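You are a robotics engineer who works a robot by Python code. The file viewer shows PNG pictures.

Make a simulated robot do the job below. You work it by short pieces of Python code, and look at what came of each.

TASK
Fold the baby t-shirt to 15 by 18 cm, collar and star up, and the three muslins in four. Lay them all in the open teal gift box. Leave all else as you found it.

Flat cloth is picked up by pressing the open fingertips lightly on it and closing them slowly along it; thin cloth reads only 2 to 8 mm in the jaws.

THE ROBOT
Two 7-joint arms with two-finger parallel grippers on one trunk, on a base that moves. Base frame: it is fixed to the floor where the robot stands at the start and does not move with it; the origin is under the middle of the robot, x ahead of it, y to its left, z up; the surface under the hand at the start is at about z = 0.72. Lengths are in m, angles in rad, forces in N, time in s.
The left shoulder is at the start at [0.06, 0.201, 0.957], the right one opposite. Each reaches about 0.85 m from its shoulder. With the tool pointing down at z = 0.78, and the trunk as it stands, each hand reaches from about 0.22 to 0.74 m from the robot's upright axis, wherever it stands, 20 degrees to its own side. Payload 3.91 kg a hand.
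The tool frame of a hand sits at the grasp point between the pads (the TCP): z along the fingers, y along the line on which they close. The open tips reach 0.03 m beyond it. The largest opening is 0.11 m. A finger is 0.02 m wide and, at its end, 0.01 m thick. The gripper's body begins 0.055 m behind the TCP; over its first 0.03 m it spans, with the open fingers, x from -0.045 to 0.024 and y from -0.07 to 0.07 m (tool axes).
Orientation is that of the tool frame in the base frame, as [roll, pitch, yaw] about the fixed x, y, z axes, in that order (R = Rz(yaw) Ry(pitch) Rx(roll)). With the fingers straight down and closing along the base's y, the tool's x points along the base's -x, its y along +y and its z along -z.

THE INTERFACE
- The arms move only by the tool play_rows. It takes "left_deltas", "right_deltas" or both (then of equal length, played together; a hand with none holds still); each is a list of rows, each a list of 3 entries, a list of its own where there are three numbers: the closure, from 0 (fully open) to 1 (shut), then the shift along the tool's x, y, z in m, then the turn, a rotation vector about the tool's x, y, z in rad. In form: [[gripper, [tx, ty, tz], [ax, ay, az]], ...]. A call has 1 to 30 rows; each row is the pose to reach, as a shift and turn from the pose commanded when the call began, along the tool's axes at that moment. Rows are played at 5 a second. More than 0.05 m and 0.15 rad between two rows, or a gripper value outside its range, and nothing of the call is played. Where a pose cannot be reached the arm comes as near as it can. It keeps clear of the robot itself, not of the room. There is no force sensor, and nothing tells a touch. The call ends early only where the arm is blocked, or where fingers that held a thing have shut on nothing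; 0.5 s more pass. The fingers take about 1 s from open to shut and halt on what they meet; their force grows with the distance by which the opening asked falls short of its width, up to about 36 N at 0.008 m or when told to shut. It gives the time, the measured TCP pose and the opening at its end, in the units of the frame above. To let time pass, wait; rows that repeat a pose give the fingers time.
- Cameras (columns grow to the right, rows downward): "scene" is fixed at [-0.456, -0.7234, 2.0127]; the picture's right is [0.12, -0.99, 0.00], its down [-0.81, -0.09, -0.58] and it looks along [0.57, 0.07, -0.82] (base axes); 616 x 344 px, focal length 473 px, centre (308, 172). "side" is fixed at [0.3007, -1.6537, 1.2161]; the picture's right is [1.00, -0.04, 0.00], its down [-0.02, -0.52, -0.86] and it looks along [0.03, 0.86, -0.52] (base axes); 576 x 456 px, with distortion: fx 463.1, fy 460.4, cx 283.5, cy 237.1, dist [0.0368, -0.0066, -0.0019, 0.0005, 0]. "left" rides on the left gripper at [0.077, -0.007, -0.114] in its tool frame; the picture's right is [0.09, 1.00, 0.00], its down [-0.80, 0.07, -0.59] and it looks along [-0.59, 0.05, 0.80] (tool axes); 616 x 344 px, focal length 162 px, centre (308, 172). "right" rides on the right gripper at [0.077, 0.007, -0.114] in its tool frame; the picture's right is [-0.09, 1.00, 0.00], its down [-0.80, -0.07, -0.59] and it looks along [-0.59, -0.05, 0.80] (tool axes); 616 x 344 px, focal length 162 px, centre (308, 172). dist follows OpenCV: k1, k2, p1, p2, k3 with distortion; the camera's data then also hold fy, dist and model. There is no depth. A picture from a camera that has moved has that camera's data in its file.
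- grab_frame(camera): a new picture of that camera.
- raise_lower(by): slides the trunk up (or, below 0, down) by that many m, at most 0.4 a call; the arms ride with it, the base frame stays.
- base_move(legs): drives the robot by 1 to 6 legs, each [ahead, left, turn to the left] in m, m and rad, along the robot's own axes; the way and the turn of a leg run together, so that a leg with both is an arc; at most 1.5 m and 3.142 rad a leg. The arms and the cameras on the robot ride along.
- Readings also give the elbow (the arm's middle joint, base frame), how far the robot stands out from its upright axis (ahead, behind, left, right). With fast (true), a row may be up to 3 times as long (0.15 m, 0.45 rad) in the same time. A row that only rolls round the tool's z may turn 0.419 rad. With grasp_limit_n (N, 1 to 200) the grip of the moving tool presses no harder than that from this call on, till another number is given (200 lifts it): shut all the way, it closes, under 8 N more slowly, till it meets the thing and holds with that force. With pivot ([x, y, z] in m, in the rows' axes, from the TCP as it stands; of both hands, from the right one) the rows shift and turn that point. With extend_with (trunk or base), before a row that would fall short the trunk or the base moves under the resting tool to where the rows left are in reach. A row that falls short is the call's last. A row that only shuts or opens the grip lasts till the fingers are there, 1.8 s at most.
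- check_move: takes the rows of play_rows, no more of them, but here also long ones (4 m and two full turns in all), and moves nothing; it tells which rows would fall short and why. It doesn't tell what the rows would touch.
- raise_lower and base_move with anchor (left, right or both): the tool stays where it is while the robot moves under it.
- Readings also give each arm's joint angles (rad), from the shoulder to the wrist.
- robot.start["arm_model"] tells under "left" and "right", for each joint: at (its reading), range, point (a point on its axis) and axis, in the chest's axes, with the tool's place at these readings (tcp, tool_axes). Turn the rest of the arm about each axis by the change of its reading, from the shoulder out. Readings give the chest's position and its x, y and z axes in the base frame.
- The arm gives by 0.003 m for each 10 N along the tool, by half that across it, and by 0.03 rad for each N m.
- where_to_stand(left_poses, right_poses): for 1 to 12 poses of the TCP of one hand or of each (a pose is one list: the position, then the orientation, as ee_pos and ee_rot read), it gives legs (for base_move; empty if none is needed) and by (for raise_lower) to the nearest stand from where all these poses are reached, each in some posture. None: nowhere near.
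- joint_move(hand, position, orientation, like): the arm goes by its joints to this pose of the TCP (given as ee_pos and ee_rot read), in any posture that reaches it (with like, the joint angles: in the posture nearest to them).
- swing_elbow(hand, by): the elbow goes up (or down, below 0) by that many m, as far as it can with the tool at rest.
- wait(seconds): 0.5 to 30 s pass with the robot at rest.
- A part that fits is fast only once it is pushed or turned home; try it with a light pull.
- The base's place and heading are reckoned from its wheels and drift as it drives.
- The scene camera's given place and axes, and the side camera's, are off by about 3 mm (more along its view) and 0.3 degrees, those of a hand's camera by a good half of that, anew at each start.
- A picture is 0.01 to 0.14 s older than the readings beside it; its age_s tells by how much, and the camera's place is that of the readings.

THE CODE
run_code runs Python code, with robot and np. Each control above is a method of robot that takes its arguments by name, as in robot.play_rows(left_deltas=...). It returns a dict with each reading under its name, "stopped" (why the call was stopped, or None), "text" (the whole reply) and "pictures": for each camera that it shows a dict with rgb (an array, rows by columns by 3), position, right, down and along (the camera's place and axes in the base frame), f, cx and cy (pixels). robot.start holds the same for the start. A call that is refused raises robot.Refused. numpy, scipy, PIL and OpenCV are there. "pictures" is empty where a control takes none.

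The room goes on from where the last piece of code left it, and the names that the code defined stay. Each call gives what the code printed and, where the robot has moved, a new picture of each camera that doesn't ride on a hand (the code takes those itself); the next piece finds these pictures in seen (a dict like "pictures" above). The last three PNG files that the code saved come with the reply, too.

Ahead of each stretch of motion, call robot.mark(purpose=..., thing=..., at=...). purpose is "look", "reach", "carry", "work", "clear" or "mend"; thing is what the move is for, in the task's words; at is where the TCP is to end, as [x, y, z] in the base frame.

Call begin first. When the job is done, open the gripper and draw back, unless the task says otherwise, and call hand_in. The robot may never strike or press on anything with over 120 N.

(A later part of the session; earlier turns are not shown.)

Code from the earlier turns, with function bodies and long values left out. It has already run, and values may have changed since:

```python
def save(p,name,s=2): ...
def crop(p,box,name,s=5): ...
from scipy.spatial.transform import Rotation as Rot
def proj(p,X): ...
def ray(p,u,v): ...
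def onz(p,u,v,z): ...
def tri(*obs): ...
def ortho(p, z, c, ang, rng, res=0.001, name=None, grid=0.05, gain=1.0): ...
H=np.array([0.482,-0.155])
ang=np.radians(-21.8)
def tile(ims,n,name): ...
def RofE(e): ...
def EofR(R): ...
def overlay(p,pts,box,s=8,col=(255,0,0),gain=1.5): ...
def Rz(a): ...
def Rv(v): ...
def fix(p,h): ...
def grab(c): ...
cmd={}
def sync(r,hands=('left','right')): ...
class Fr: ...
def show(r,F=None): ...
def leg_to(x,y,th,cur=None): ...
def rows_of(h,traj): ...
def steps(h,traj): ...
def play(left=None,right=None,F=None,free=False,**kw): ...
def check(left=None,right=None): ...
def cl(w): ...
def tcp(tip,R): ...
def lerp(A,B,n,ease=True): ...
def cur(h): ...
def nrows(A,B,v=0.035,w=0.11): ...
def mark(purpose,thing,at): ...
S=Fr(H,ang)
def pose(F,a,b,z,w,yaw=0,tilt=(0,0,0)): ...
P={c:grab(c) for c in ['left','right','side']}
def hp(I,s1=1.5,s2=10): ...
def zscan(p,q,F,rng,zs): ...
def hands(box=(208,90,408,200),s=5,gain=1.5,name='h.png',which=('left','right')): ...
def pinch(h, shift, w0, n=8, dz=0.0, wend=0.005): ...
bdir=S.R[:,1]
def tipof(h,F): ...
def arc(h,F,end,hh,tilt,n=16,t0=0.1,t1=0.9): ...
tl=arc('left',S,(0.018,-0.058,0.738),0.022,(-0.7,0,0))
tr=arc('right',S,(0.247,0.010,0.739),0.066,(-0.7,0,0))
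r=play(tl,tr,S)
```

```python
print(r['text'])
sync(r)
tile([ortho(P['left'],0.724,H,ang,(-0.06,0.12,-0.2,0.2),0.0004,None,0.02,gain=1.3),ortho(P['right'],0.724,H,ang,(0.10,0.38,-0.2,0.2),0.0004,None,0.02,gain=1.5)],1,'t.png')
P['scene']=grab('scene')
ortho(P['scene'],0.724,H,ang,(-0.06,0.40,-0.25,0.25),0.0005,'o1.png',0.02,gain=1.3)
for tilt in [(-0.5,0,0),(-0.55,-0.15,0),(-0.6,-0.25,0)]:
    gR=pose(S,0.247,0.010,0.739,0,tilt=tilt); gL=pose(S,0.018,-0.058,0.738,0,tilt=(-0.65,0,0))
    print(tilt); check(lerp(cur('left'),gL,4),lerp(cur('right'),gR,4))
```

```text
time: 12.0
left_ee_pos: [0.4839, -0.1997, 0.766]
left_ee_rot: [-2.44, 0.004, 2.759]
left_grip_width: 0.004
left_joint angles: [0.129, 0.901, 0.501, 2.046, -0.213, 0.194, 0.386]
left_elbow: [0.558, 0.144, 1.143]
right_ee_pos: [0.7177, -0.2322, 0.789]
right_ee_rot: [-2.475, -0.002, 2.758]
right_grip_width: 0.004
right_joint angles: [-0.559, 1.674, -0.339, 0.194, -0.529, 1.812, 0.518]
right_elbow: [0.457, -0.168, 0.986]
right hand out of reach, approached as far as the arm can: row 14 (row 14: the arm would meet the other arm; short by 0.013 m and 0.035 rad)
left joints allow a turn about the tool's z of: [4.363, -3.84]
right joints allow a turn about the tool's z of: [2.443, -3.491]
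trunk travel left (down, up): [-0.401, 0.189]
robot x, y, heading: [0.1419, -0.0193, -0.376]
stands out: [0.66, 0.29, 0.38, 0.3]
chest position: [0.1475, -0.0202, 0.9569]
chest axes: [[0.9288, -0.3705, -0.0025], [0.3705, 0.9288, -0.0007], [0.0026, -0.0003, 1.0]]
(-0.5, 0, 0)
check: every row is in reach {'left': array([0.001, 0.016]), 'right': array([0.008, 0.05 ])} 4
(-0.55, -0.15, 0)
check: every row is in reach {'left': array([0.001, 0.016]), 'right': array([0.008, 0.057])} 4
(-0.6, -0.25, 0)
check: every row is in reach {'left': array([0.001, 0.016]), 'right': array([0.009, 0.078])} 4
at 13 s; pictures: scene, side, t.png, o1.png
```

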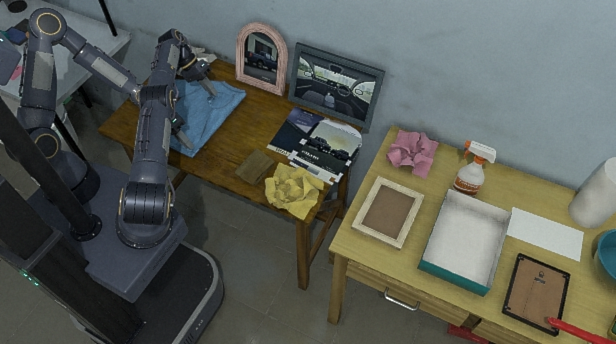

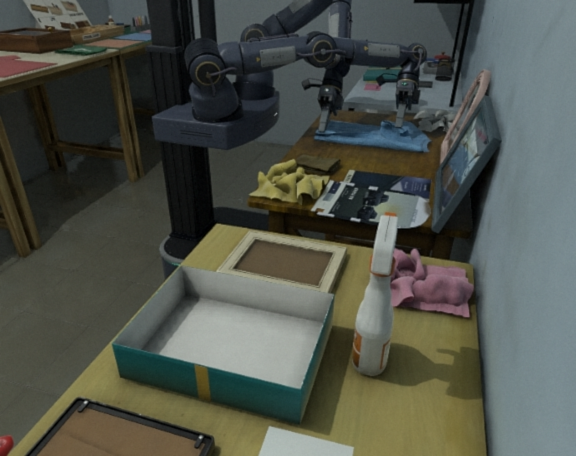

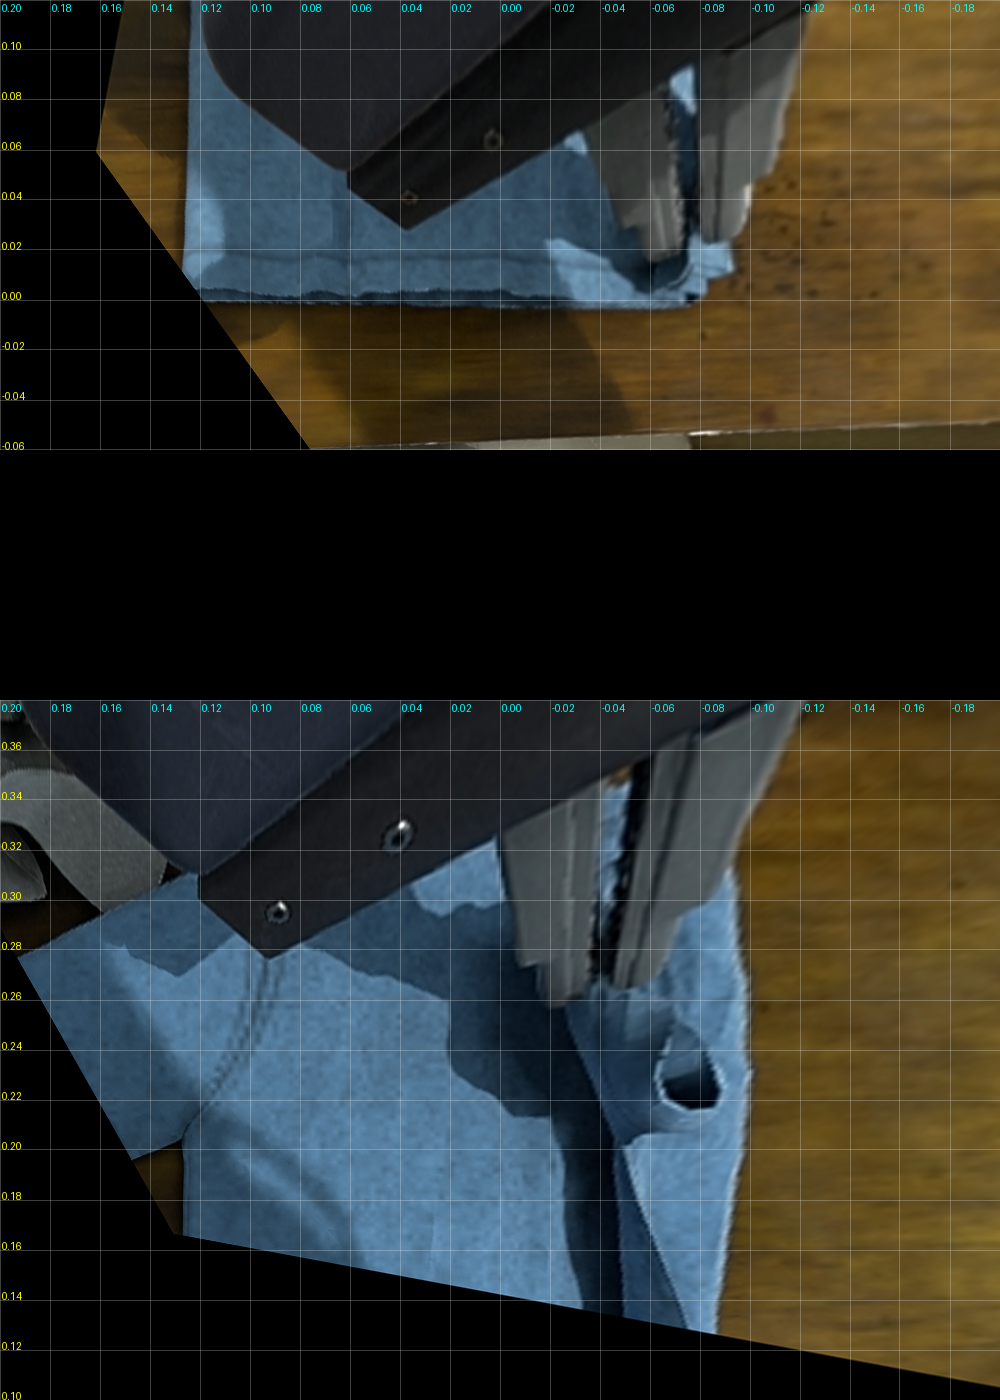

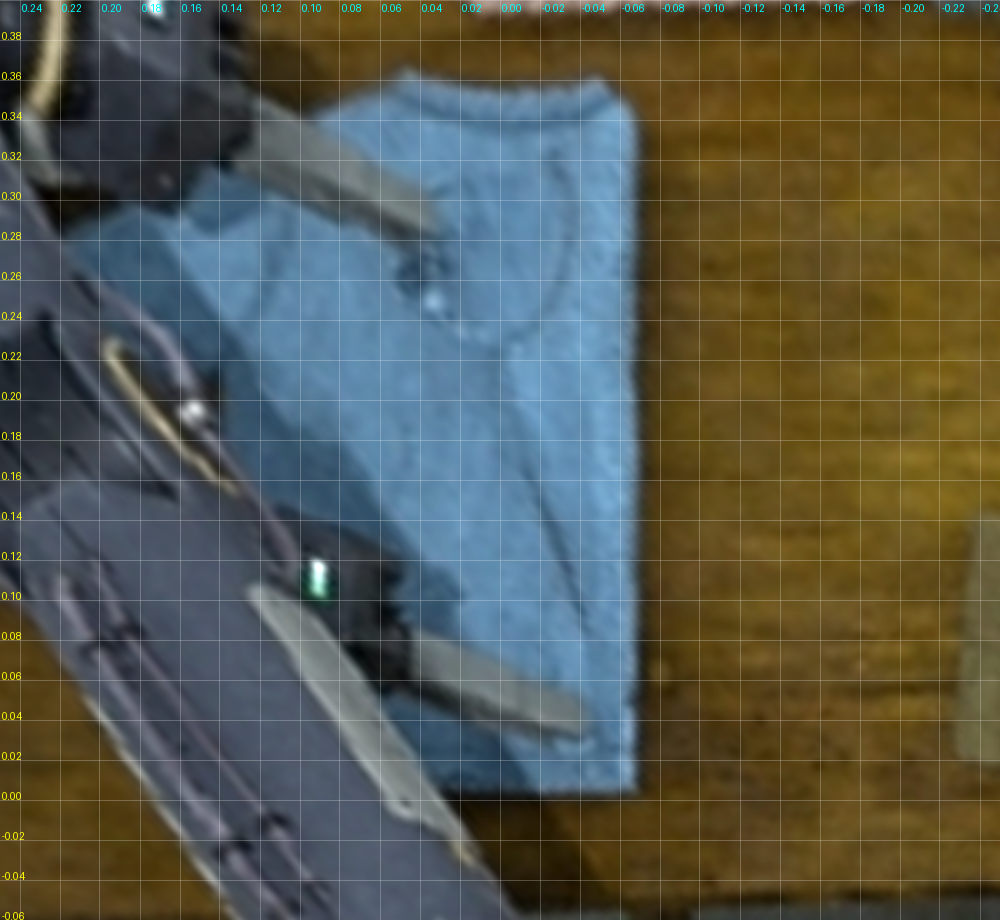

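```python
def check(left=None,right=None):
    T={h:t for h,t in (('left',left),('right',right)) if t}
    n=max(len(t) for t in T.values())
    for h in T: T[h]=T[h]+[T[h][-1]]*(n-len(T[h]))
    idx=list(range(n)) if n<=30 else sorted(set(np.linspace(0,n-1,30).round().astype(int)))
    r=robot.check_move(**{h+'_deltas':rows_of(h,[T[h][i] for i in idx]) for h in T})
    st={h:steps(h,T[h]) for h in T}
    ok='every row is in reach' in r['text'] and all(s[0]<0.05 and s[1]<0.15 for s in st.values())
    print('check:',r['text'],st,n)
    return ok
def chain(A,*segs):
    out=[]
    for B,n,*e in segs:
        out+=lerp(A,B,n,*e); A=B
    return out
tL=(-0.65,0,0); tR=(-0.55,-0.15,0)
tl1=chain(cur('left'),(pose(S,0.018,-0.056,0.738,0,tilt=tL),4)); tr1=chain(cur('right'),(pose(S,0.247,0.010,0.739,0,tilt=tR),4))
tl2=chain(tl1[-1],(pose(S,0.018,-0.056,0.739,0.014,tilt=tL),2,False),(pose(S,0.018,-0.052,0.742,0.024,tilt=tL),2,False),(pose(S,0.018,-0.030,0.748,0.028,tilt=tL),3,False),(pose(S,0.018,0.01,0.79,0.034,tilt=(-0.35,0,0)),4))
tr2=chain(tr1[-1],(pose(S,0.247,0.010,0.740,0.014,tilt=tR),2,False),(pose(S,0.247,0.014,0.743,0.024,tilt=tR),2,False),(pose(S,0.247,0.036,0.749,0.028,tilt=(-0.45,-0.15,0)),3,False),(pose(S,0.235,0.05,0.79,0.032,tilt=(-0.2,-0.1,0)),4))
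if check(tl1+tl2,tr1+tr2):
    r=play(tl1,tr1,S)
    mark('clear','baby t-shirt',tr2[-1][0])
    r=play(tl2,tr2,S)
    hands((108,20,508,220),3,1.4)
    P['side']=grab('side');crop(P['side'],(295,100,455,180),'c1.png',9)
    P['scene']=grab('scene')
    ortho(P['scene'],0.724,H,ang,(-0.06,0.40,-0.25,0.25),0.0005,'o1.png',0.02,gain=1.3)
```

```text
check: every row is in reach {'left': array([0.017, 0.091]), 'right': array([0.014, 0.077])} 15
t 14.8 stopped None base [ 0.1419 -0.0193 -0.376 ] chest z 0.957
  left tip [ 0.0178 -0.0559  0.7382] w 0.004 err [-0.1  0.2  0.2] rot [-0.001  0.002  0.002] q [ 0.06  0.88  0.44  2.04 -0.21  0.21  0.42]
  right tip [0.2466 0.0098 0.739 ] w 0.0043 err [-0.5 -0.3  0. ] rot [ 0.002 -0.001  0.006] q [-0.64  1.47 -0.32  0.7  -0.52  1.39  0.72]
t 17.7 stopped None base [ 0.1419 -0.0193 -0.376 ] chest z 0.957
  left tip [0.0177 0.0108 0.7901] w 0.033 err [-0.2  1.   0. ] rot [-0.006  0.006  0.004] q [-0.16  0.59  0.26  2.04 -0.26  0.54  0.6 ]
  right tip [0.2344 0.0502 0.7899] w 0.0312 err [-0.7  0.2 -0.2] rot [-0.001 -0.003  0.002] q [-0.6   1.25 -0.18  0.84 -0.38  1.28  0.66]
at 18 s; pictures: scene, side, h.png, c1.png, o1.png
```

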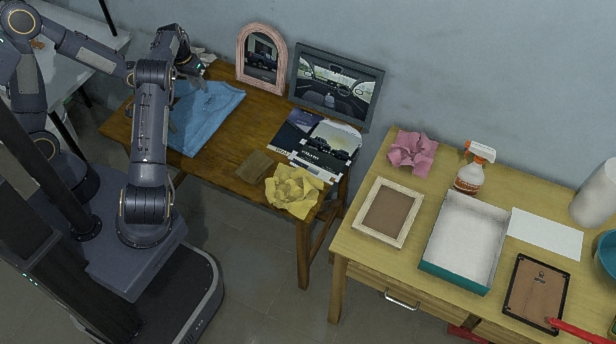

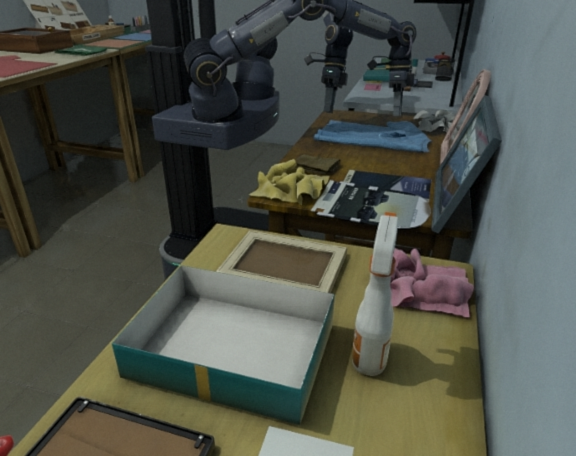

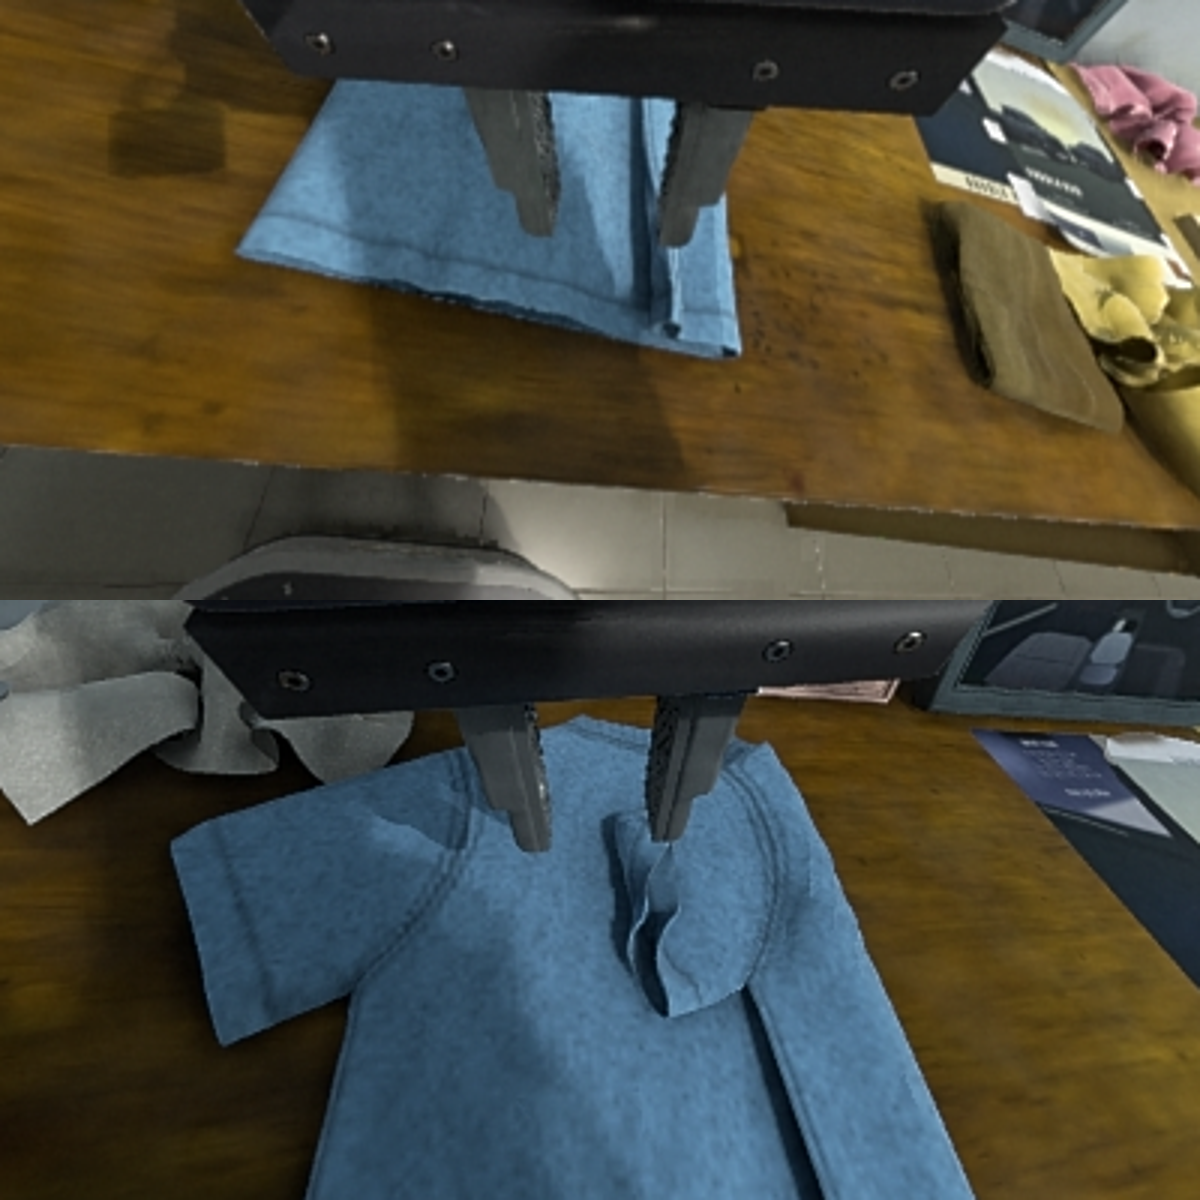

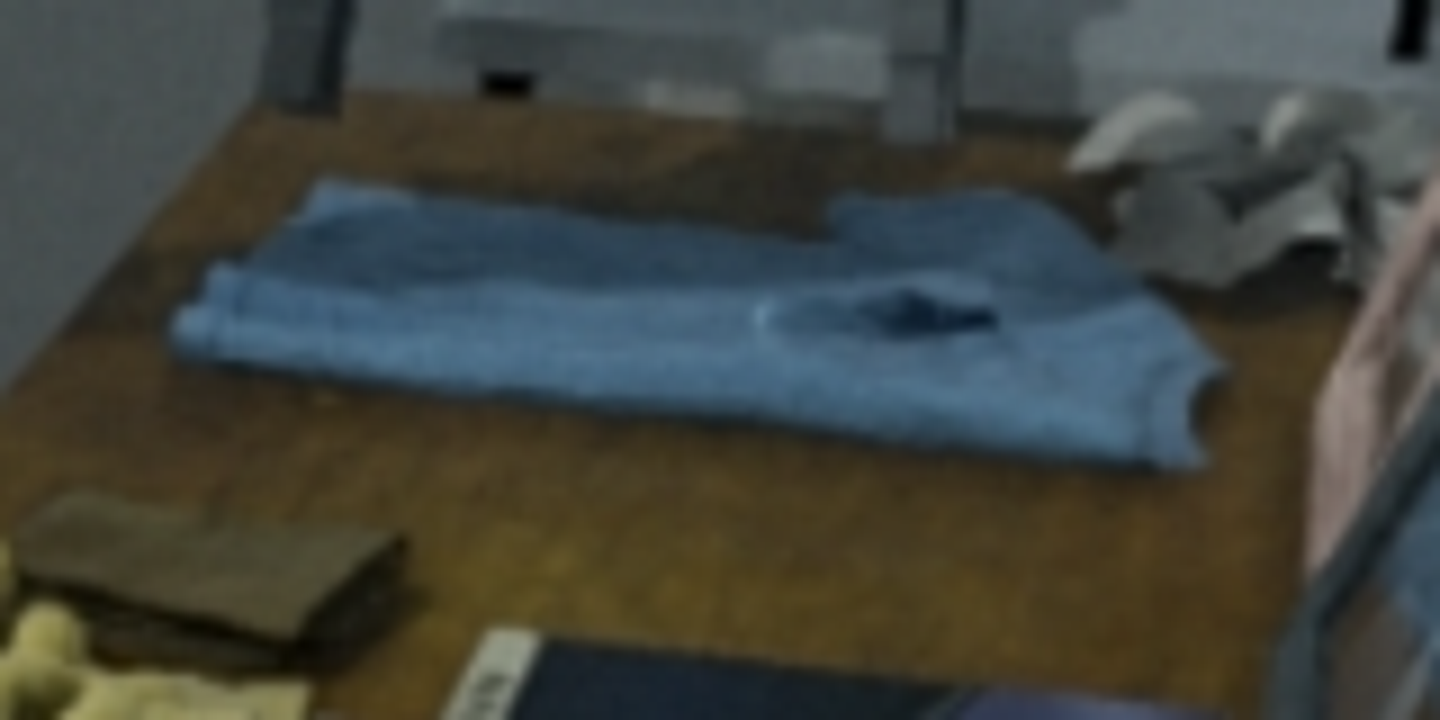

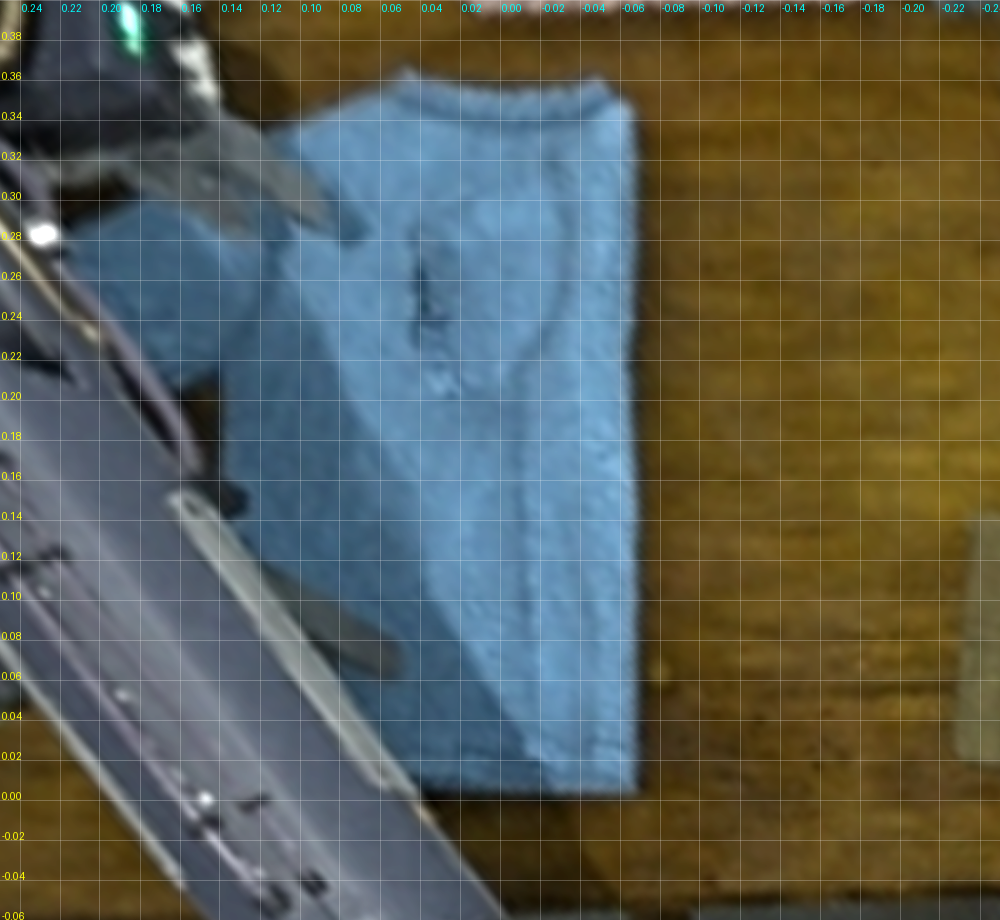

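```python
sync(r)
tile([ortho(P['left'],0.724,H,ang,(-0.04,0.14,-0.14,0.26),0.0004,None,0.02,gain=1.3),ortho(P['right'],0.724,H,ang,(0.10,0.38,-0.14,0.26),0.0004,None,0.02,gain=1.7)],1,'t.png')
def bez(A,via,B,n):
    out=[]; rv=Rot.from_matrix(A[1].T@B[1]).as_rotvec()
    for i in range(1,n+1):
        s=i/n; s=0.5*s+0.5*(0.5-0.5*np.cos(np.pi*s))
        pts=[A[0]]+[np.asarray(v) for v in via]+[B[0]]
        while len(pts)>1: pts=[a*(1-s)+b*s for a,b in zip(pts[:-1],pts[1:])]
        out.append((pts[0],A[1]@Rv(rv*s),A[2]+(B[2]-A[2])*s))
    return out
gL=pose(S,0.246,0.182,0.745,0.030); gR=pose(S,0.017,0.110,0.745,0.028)
tl=bez(cur('left'),[S.w(0.03,0.25,0.84),S.w(0.22,0.22,0.84)],gL,14)
tr=bez(cur('right'),[S.w(0.2,-0.1,0.84),S.w(0.0,-0.08,0.84)],gR,14)
check(tl,tr)
```

```text
check: every row is in reach {'left': array([0.035, 0.033]), 'right': array([0.032, 0.021])} 14
at 18 s; pictures: scene, side, t.png
```

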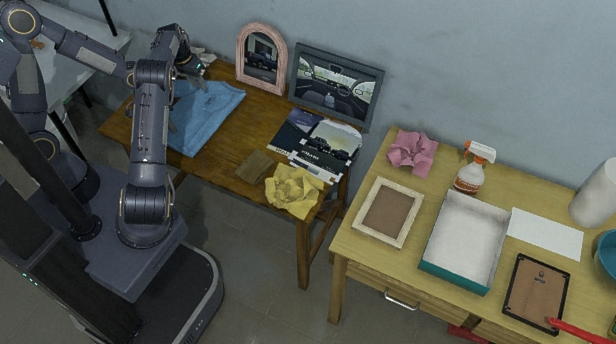

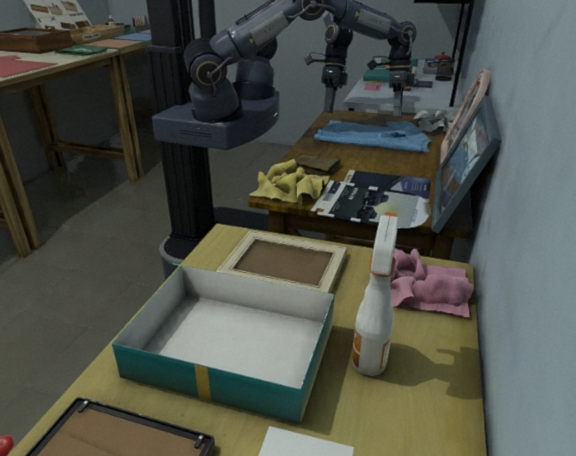

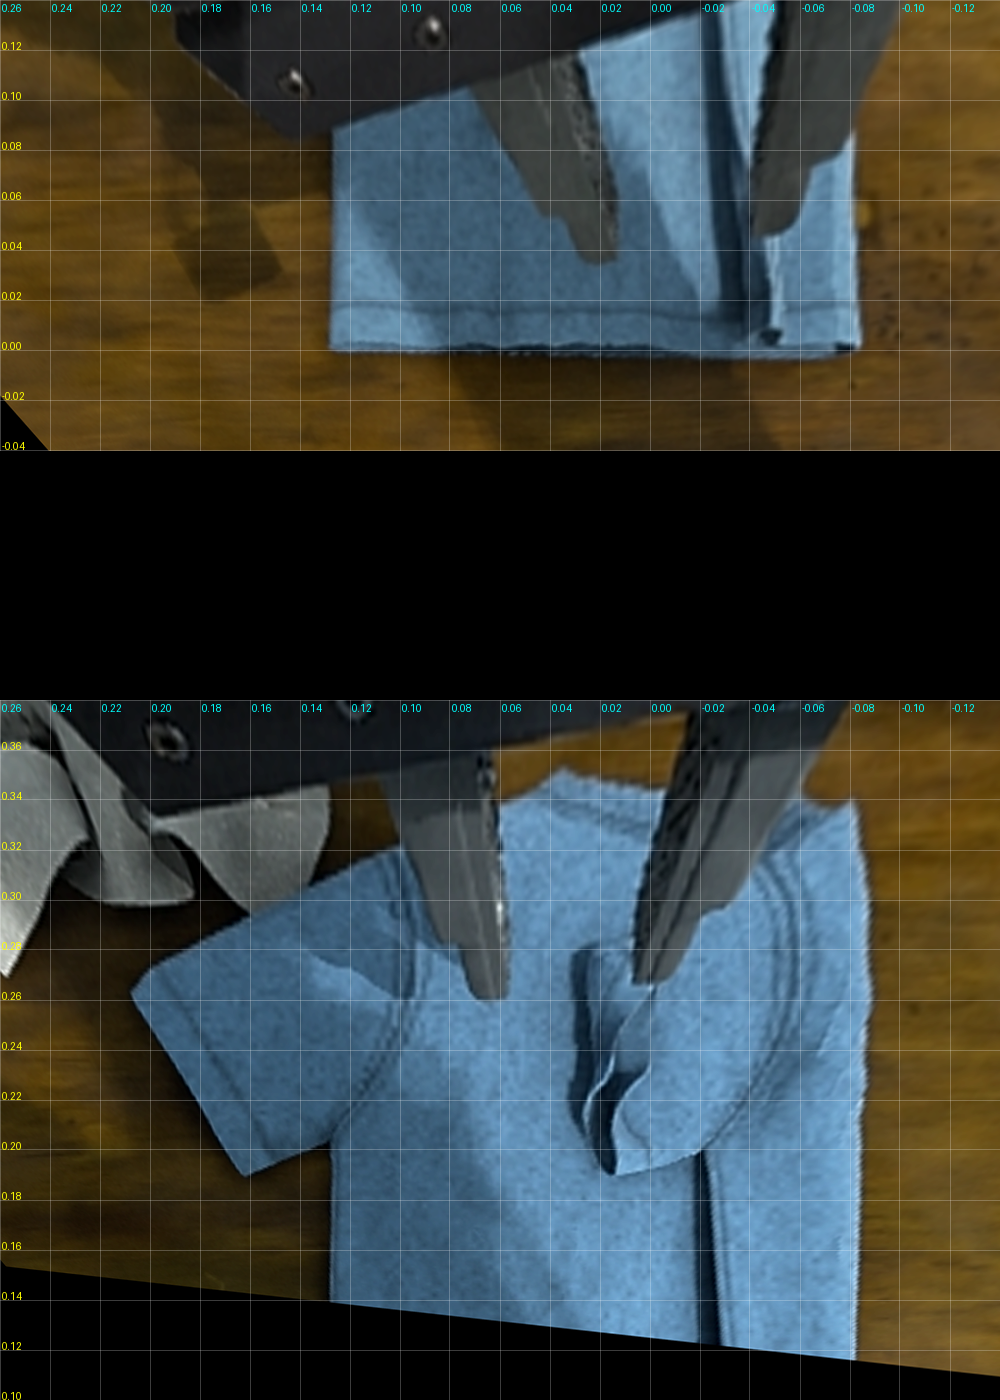

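```python
gL=pose(S,0.248,0.181,0.742,0.028); gR=pose(S,0.017,0.109,0.742,0.026)
tl=bez(cur('left'),[S.w(0.03,0.25,0.83),S.w(0.24,0.19,0.84)],gL,14)
tr=bez(cur('right'),[S.w(0.2,-0.08,0.83),S.w(0.0,-0.04,0.84)],gR,14)
if check(tl,tr):
    mark('reach','baby t-shirt',gL[0]-[0,0,0.021])
    r=play(tl,tr,S,free=True)
    P['left']=grab('left');P['right']=grab('right')
    tile([ortho(P['left'],0.723,H,ang,(0.15,0.37,-0.12,0.28),0.0004,None,0.02,gain=1.5),ortho(P['right'],0.723,H,ang,(-0.04,0.12,-0.12,0.28),0.0004,None,0.02,gain=1.5)],1,'t.png')
```

```text
check: every row is in reach {'left': array([0.033, 0.033]), 'right': array([0.029, 0.021])} 14
t 21.2 stopped None base [ 0.1419 -0.0193 -0.376 ] chest z 0.957
  left tip [0.2482 0.1805 0.7426] w 0.027 err [ 0.  -0.6  0.6] rot [-0.    -0.005 -0.002] q [-0.01  1.01  0.09  1.13 -0.49  1.07  0.3 ]
  right tip [0.0168 0.1084 0.7424] w 0.0253 err [-0.2 -0.6  0.4] rot [-0.001 -0.003  0.004] q [-0.8   0.99 -0.07  1.64 -0.29  0.77  0.99]
at 21 s; pictures: scene, side, t.png
```

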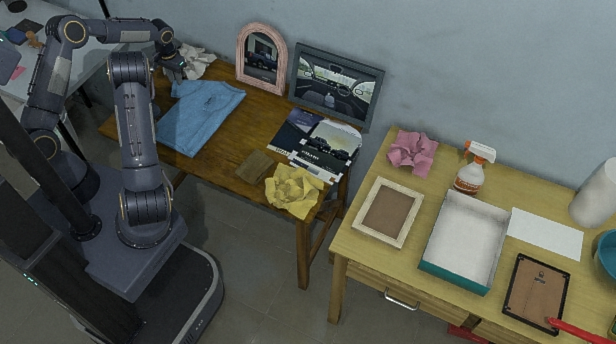

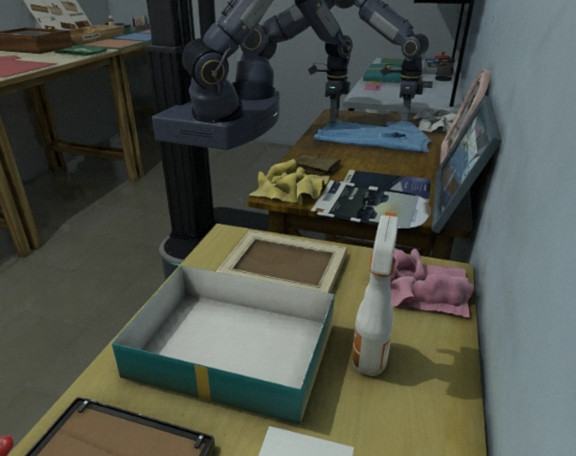

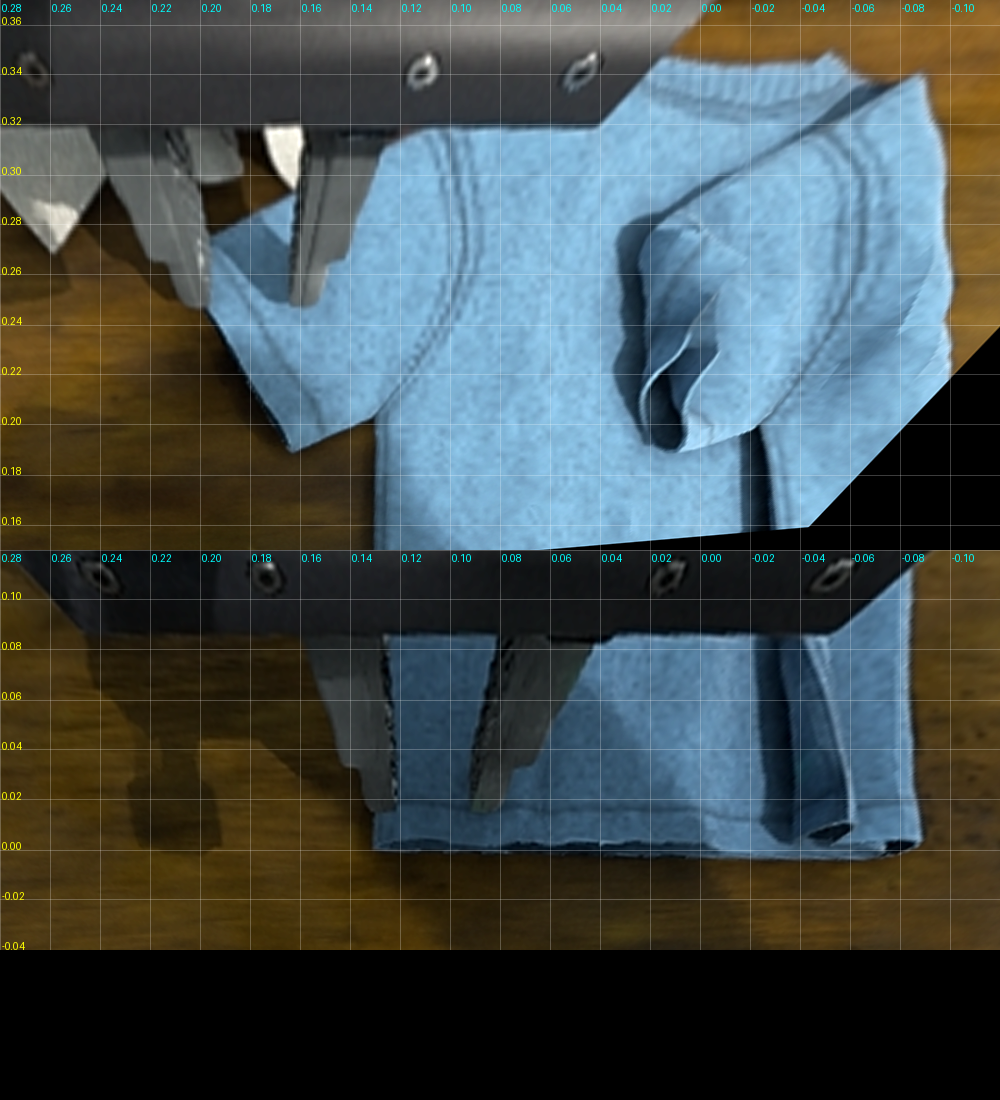

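```python
def pinch_from(A,shift,n=7,wend=0.005):
    p,R,g=A; w0=(1-g)*0.11; out=[]
    ws=list(np.linspace(w0,0,n+1)[1:])+[0]
    prev=[w0]+ws[:-1]
    for w,wp in zip(ws,prev):
        out.append((p+np.asarray(shift)*(w0-max(wp,wend))/2,R,cl(w)))
    return out
gL=pose(S,0.250,0.179,0.7203,0.028); gR=pose(S,0.017,0.111,0.7203,0.026)
tl=lerp(cur('left'),gL,3)+[gL]; tr=lerp(cur('right'),gR,3)+[gR]
tl+=pinch_from(gL,-bdir,6); tr+=pinch_from(gR,-bdir,6)
r=play(tl,tr,S)
hands()
tl=arc('left',S,(0.250,-0.030,0.745),0.066,(0.5,-0.2,0)); tr=arc('right',S,(0.018,0.038,0.738),0.024,(0.6,0,0))
check(tl,tr)
```

```text
t 23.9 stopped None base [ 0.1419 -0.0193 -0.376 ] chest z 0.957
  left tip [0.251  0.1692 0.7227] w 0.0 err [1.1 1.5 2.4] rot [ 0.007 -0.001  0.005] q [-0.02  1.06  0.07  1.1  -0.49  1.05  0.33]
  right tip [0.0178 0.1027 0.7225] w 0.0032 err [0.9 2.2 2.2] rot [ 0.001  0.005 -0.007] q [-0.78  1.02 -0.08  1.65 -0.29  0.73  0.98]
check: every row is in reach {'left': array([0.023, 0.052]), 'right': array([0.009, 0.057])} 16
at 24 s; pictures: scene, side, h.png
```

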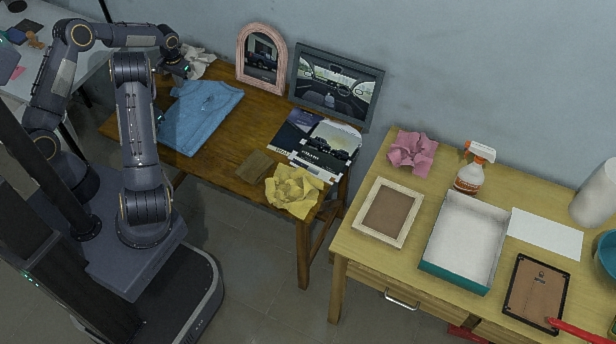

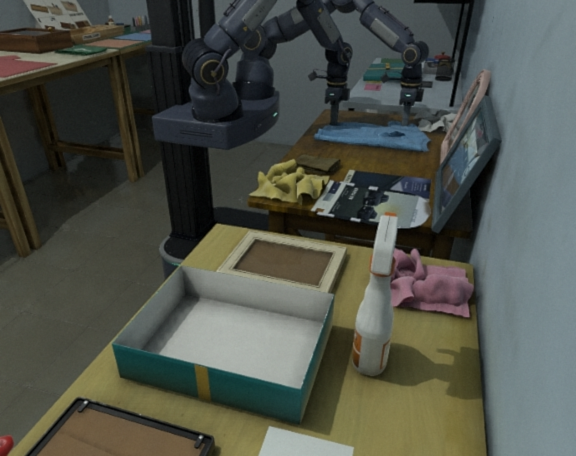

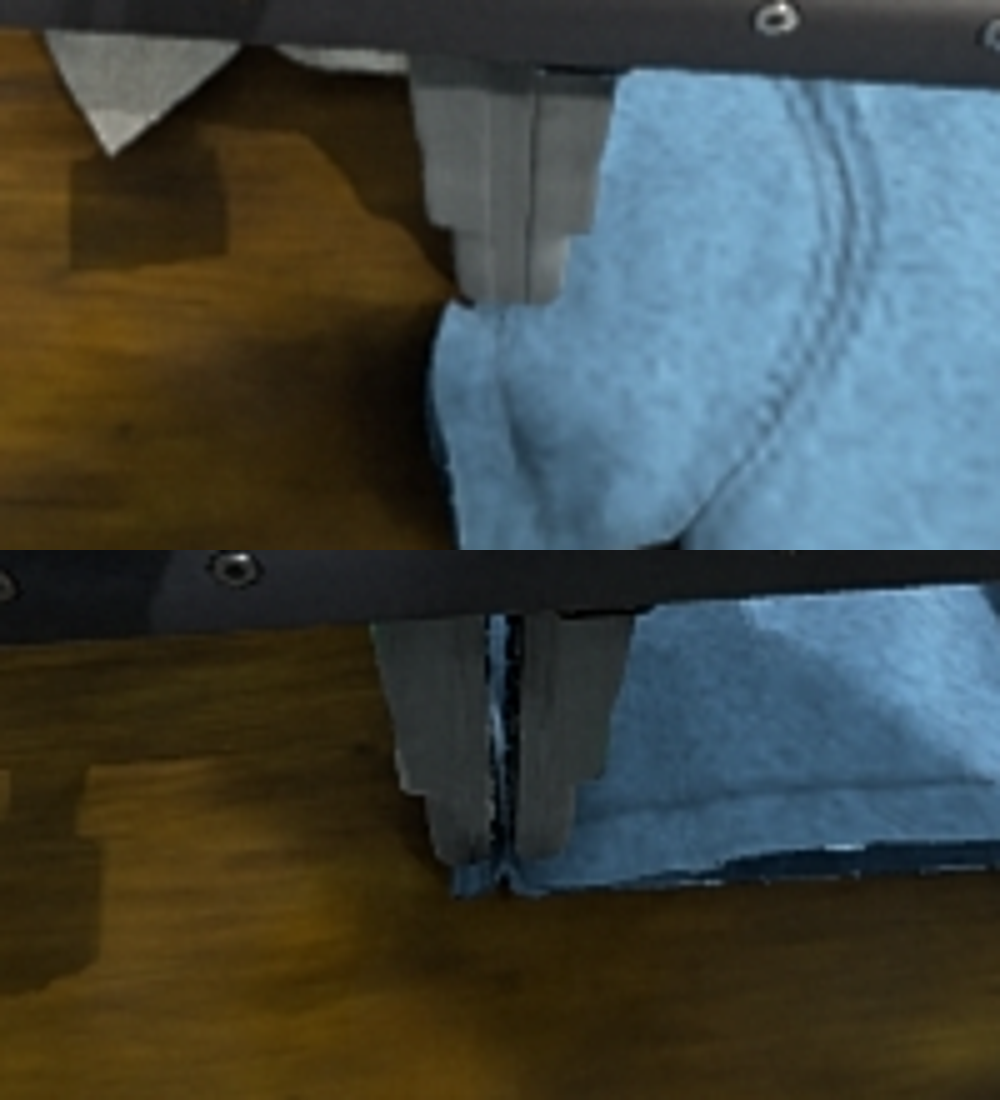

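```python
mark('mend','baby t-shirt',S.w(0.25,0.168,0.752))
tl=chain(cur('left'),(pose(S,0.250,0.168,0.738,0.0),2),(pose(S,0.250,0.168,0.742,0.038),2,False))
r=play(tl,None,S); sync(r,['left'])
P['left']=grab('left')
ortho(P['left'],0.723,H,ang,(0.15,0.37,-0.04,0.26),0.0003,'t.png',0.02,gain=1.4)
```

```text
t 25.0 stopped None base [ 0.1419 -0.0194 -0.376 ] chest z 0.957
  left tip [0.25   0.1682 0.7426] w 0.038 err [ 0.1 -0.   0.6] rot [0.006 0.001 0.003] q [-0.04  1.03  0.08  1.1  -0.48  1.09  0.32]
  right tip [0.0178 0.1025 0.7225] w 0.0032 err [0.9 2.  2.2] rot [ 0.001  0.005 -0.007] q [-0.78  1.02 -0.08  1.66 -0.29  0.73  0.98]
at 25 s; pictures: scene, side, t.png
```

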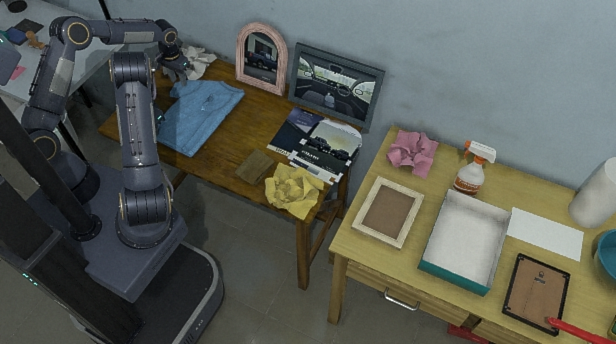

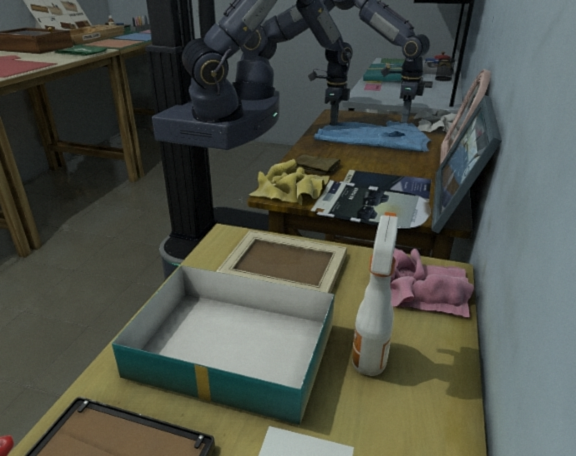

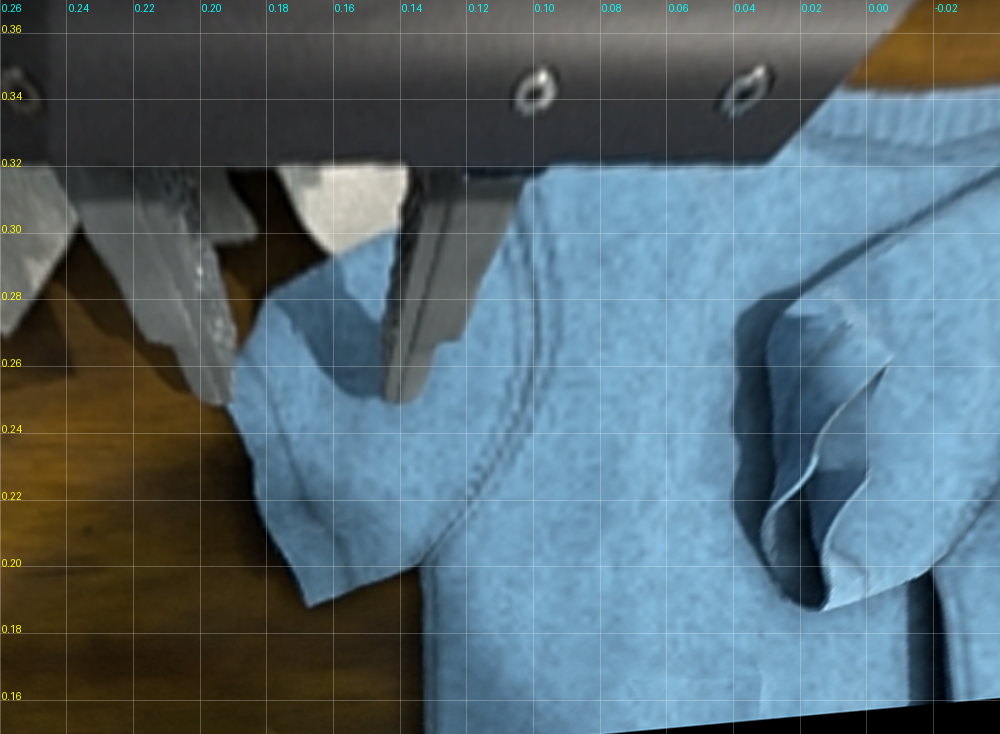

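```python
gL=pose(S,0.248,0.163,0.7200,0.038)
tl=lerp(cur('left'),gL,3)+[gL]+pinch_from(gL,-bdir*0.6,9)
r=play(tl,None,S)
hands(which=('left',))
ortho(P['left'],0.723,H,ang,(0.15,0.37,-0.04,0.26),0.0003,'t.png',0.02,gain=1.4)
```

```text
t 28.3 stopped None base [ 0.1419 -0.0193 -0.376 ] chest z 0.957
  left tip [0.249  0.1537 0.7224] w 0.004 err [1.1 0.6 2.4] rot [ 0.001  0.003 -0.005] q [-0.05  1.07  0.07  1.1  -0.48  1.05  0.34]
  right tip [0.0178 0.1023 0.7225] w 0.0032 err [0.9 1.8 2.2] rot [ 0.001  0.005 -0.007] q [-0.78  1.02 -0.08  1.66 -0.29  0.73  0.98]
at 28 s; pictures: scene, side, h.png, t.png
```

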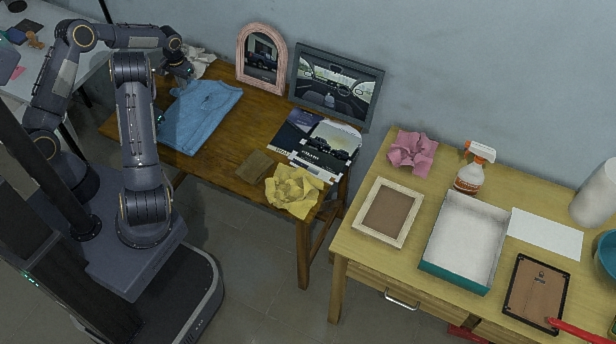

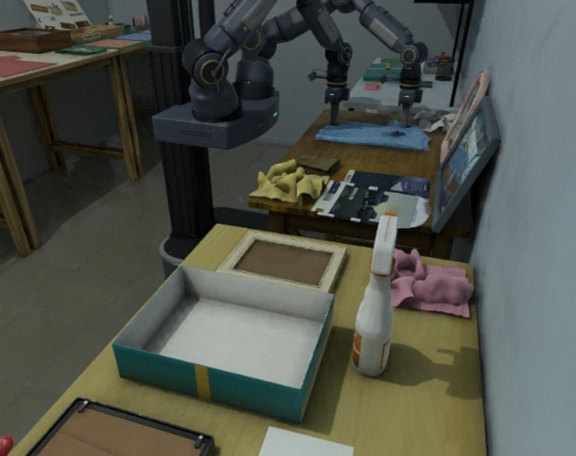

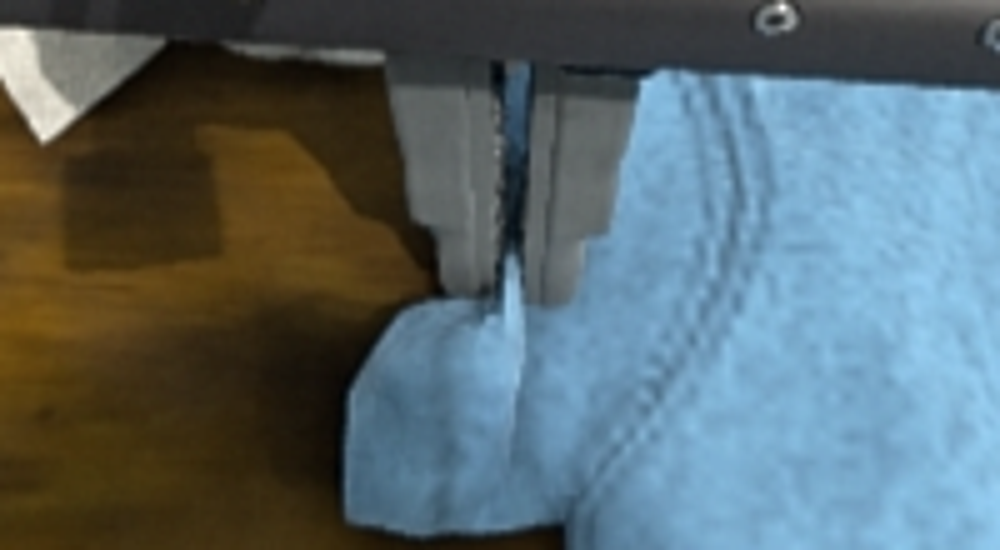

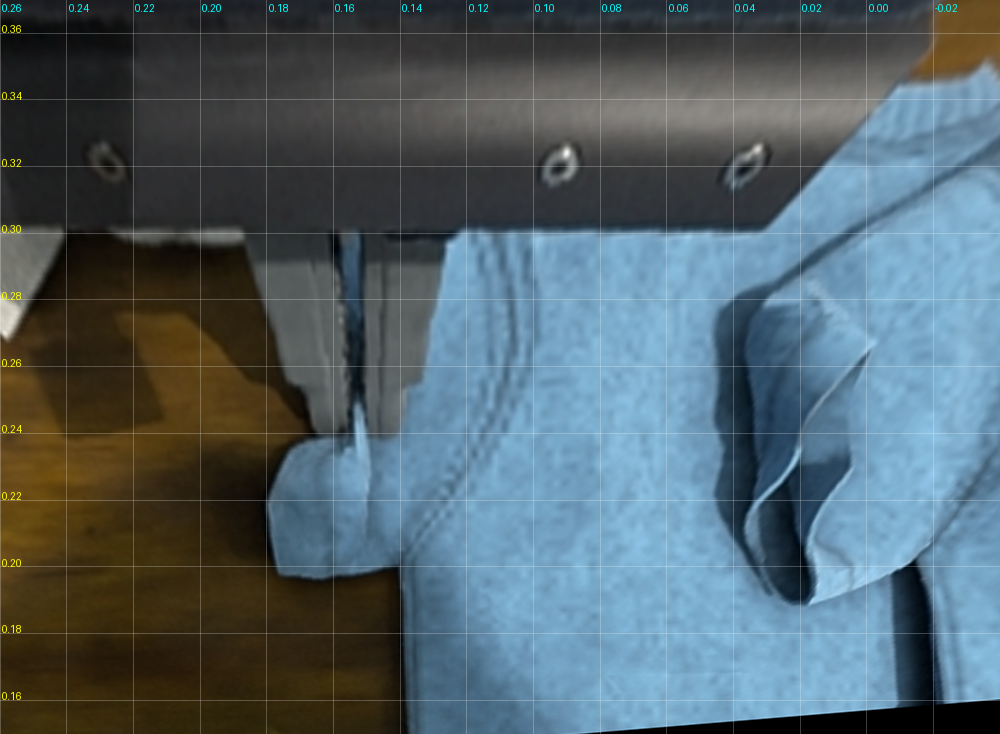

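```python
P['scene']=grab('scene');P['right']=grab('right')
tile([ortho(P['scene'],0.728,H,ang,(-0.06,0.40,-0.15,0.2),0.0005,None,0.02,gain=1.3),ortho(P['right'],0.726,H,ang,(-0.06,0.40,-0.15,0.2),0.0005,None,0.02,gain=1.5)],2,'t.png')
```

```text
at 28 s; pictures: t.png
```

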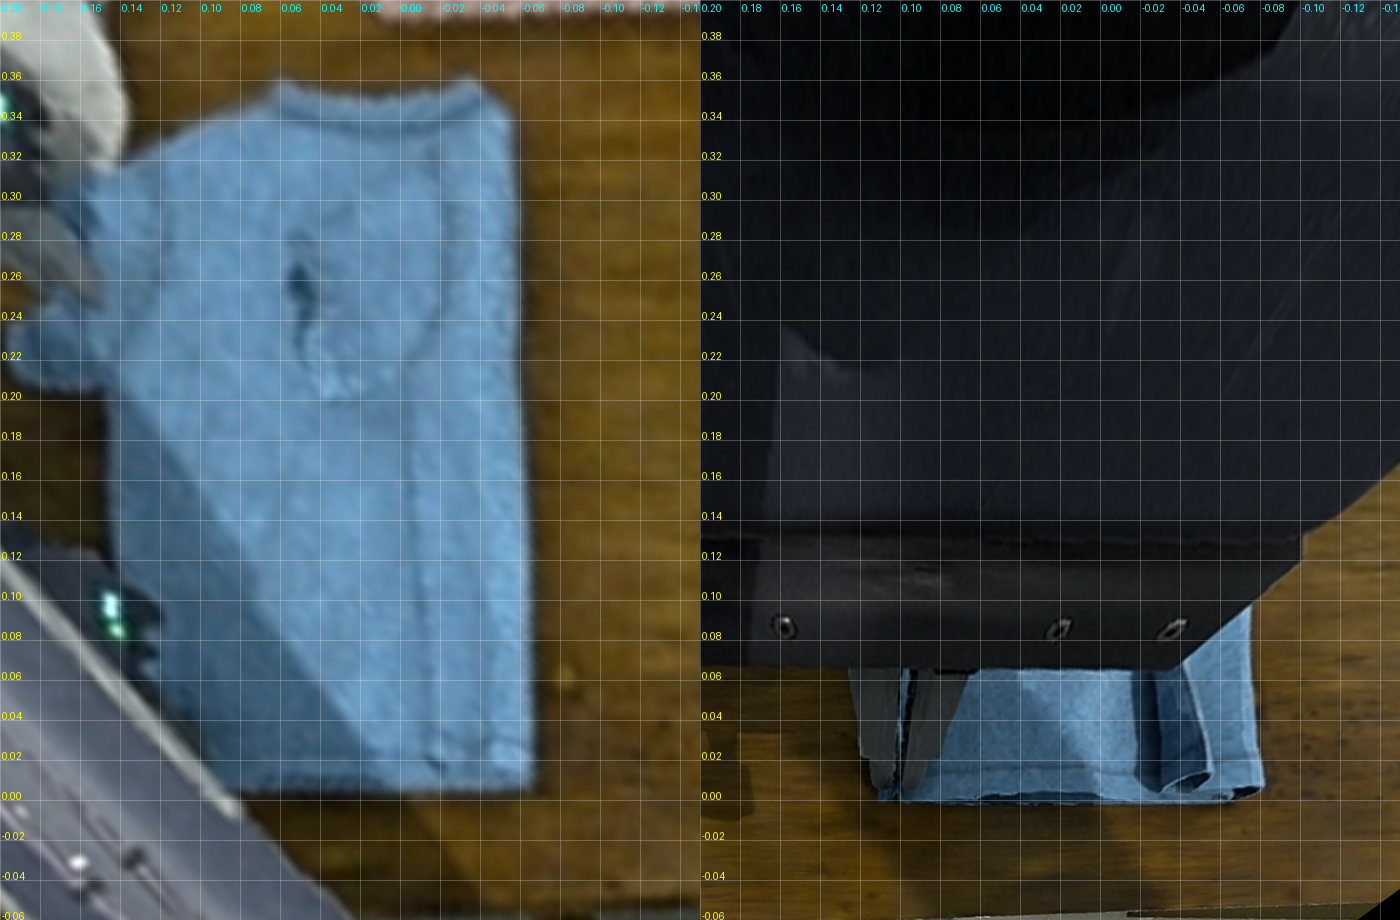

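```python
tl=arc('left',S,(0.250,0.002,0.747),0.056,(0.5,-0.2,0)); tr=arc('right',S,(0.018,0.039,0.737),0.022,(0.6,0,0))
tl2=chain(tl[-1],(pose(S,0.250,0.003,0.747,0.016,tilt=(0.42,-0.17,0)),2,False),(pose(S,0.250,0.000,0.745,0.026,tilt=(0.25,-0.12,0)),2,False),(pose(S,0.250,-0.045,0.742,0.026,tilt=(0.05,-0.08,0)),4,False),(pose(S,0.25,-0.05,0.79,0.034,tilt=(0,-0.08,0)),3))
tr2=chain(tr[-1],(pose(S,0.018,0.040,0.737,0.016,tilt=(0.5,0,0)),2,False),(pose(S,0.018,0.037,0.735,0.026,tilt=(0.3,0,0)),2,False),(pose(S,0.018,-0.008,0.733,0.026,tilt=(0.1,0,0)),4,False),(pose(S,0.018,-0.03,0.79,0.034,tilt=(0.1,0,0)),3))
if check(tl+tl2,tr+tr2):
    mark('work','baby t-shirt',tl[-1][0])
    r=play(tl,tr,S)
    P['scene']=grab('scene'); o=ortho(P['scene'],0.728,H,ang,(-0.06,0.40,-0.15,0.2),0.0005,None,0.02,gain=1.3)
    mark('clear','baby t-shirt',tl2[-1][0])
    r=play(tl2,tr2,S,free=True)
    hands((108,20,508,220),3,1.4)
    P['side']=grab('side');crop(P['side'],(295,100,455,180),'c1.png',9)
    P['scene']=grab('scene')
    tile([o,ortho(P['scene'],0.728,H,ang,(-0.06,0.40,-0.15,0.2),0.0005,None,0.02,gain=1.3)],2,'t.png')
```

```text
check: every row is in reach {'left': array([0.02 , 0.089]), 'right': array([0.025, 0.1  ])} 27
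t 32.7 stopped None base [ 0.1419 -0.0193 -0.376 ] chest z 0.957
  left tip [0.2501 0.0018 0.7474] w 0.0037 err [ 0.1 -0.1  0.4] rot [-0.006  0.002 -0.004] q [-0.57  1.36 -0.13  0.84 -0.72  1.31  0.82]
  right tip [0.0186 0.04   0.7366] w 0.003 err [ 0.6  1.  -0.5] rot [ 0.001  0.002 -0.005] q [ 0.03  0.84  0.38  2.05 -0.18  0.23  0.4 ]
t 35.4 stopped None base [ 0.1419 -0.0193 -0.376 ] chest z 0.957
  left tip [ 0.2497 -0.05    0.7912] w 0.0338 err [-0.3  0.1  1.2] rot [-0.001  0.001 -0.003] q [-0.41  1.2   0.11  0.85 -0.48  1.21  0.64]
  right tip [ 0.018  -0.0289  0.7902] w 0.034 err [0.1 1.1 0.2] rot [ 0.001  0.005 -0.003] q [-0.54  0.61 -0.09  1.97 -0.27  0.69  0.69]
at 35 s; pictures: scene, side, h.png, c1.png, t.png
```

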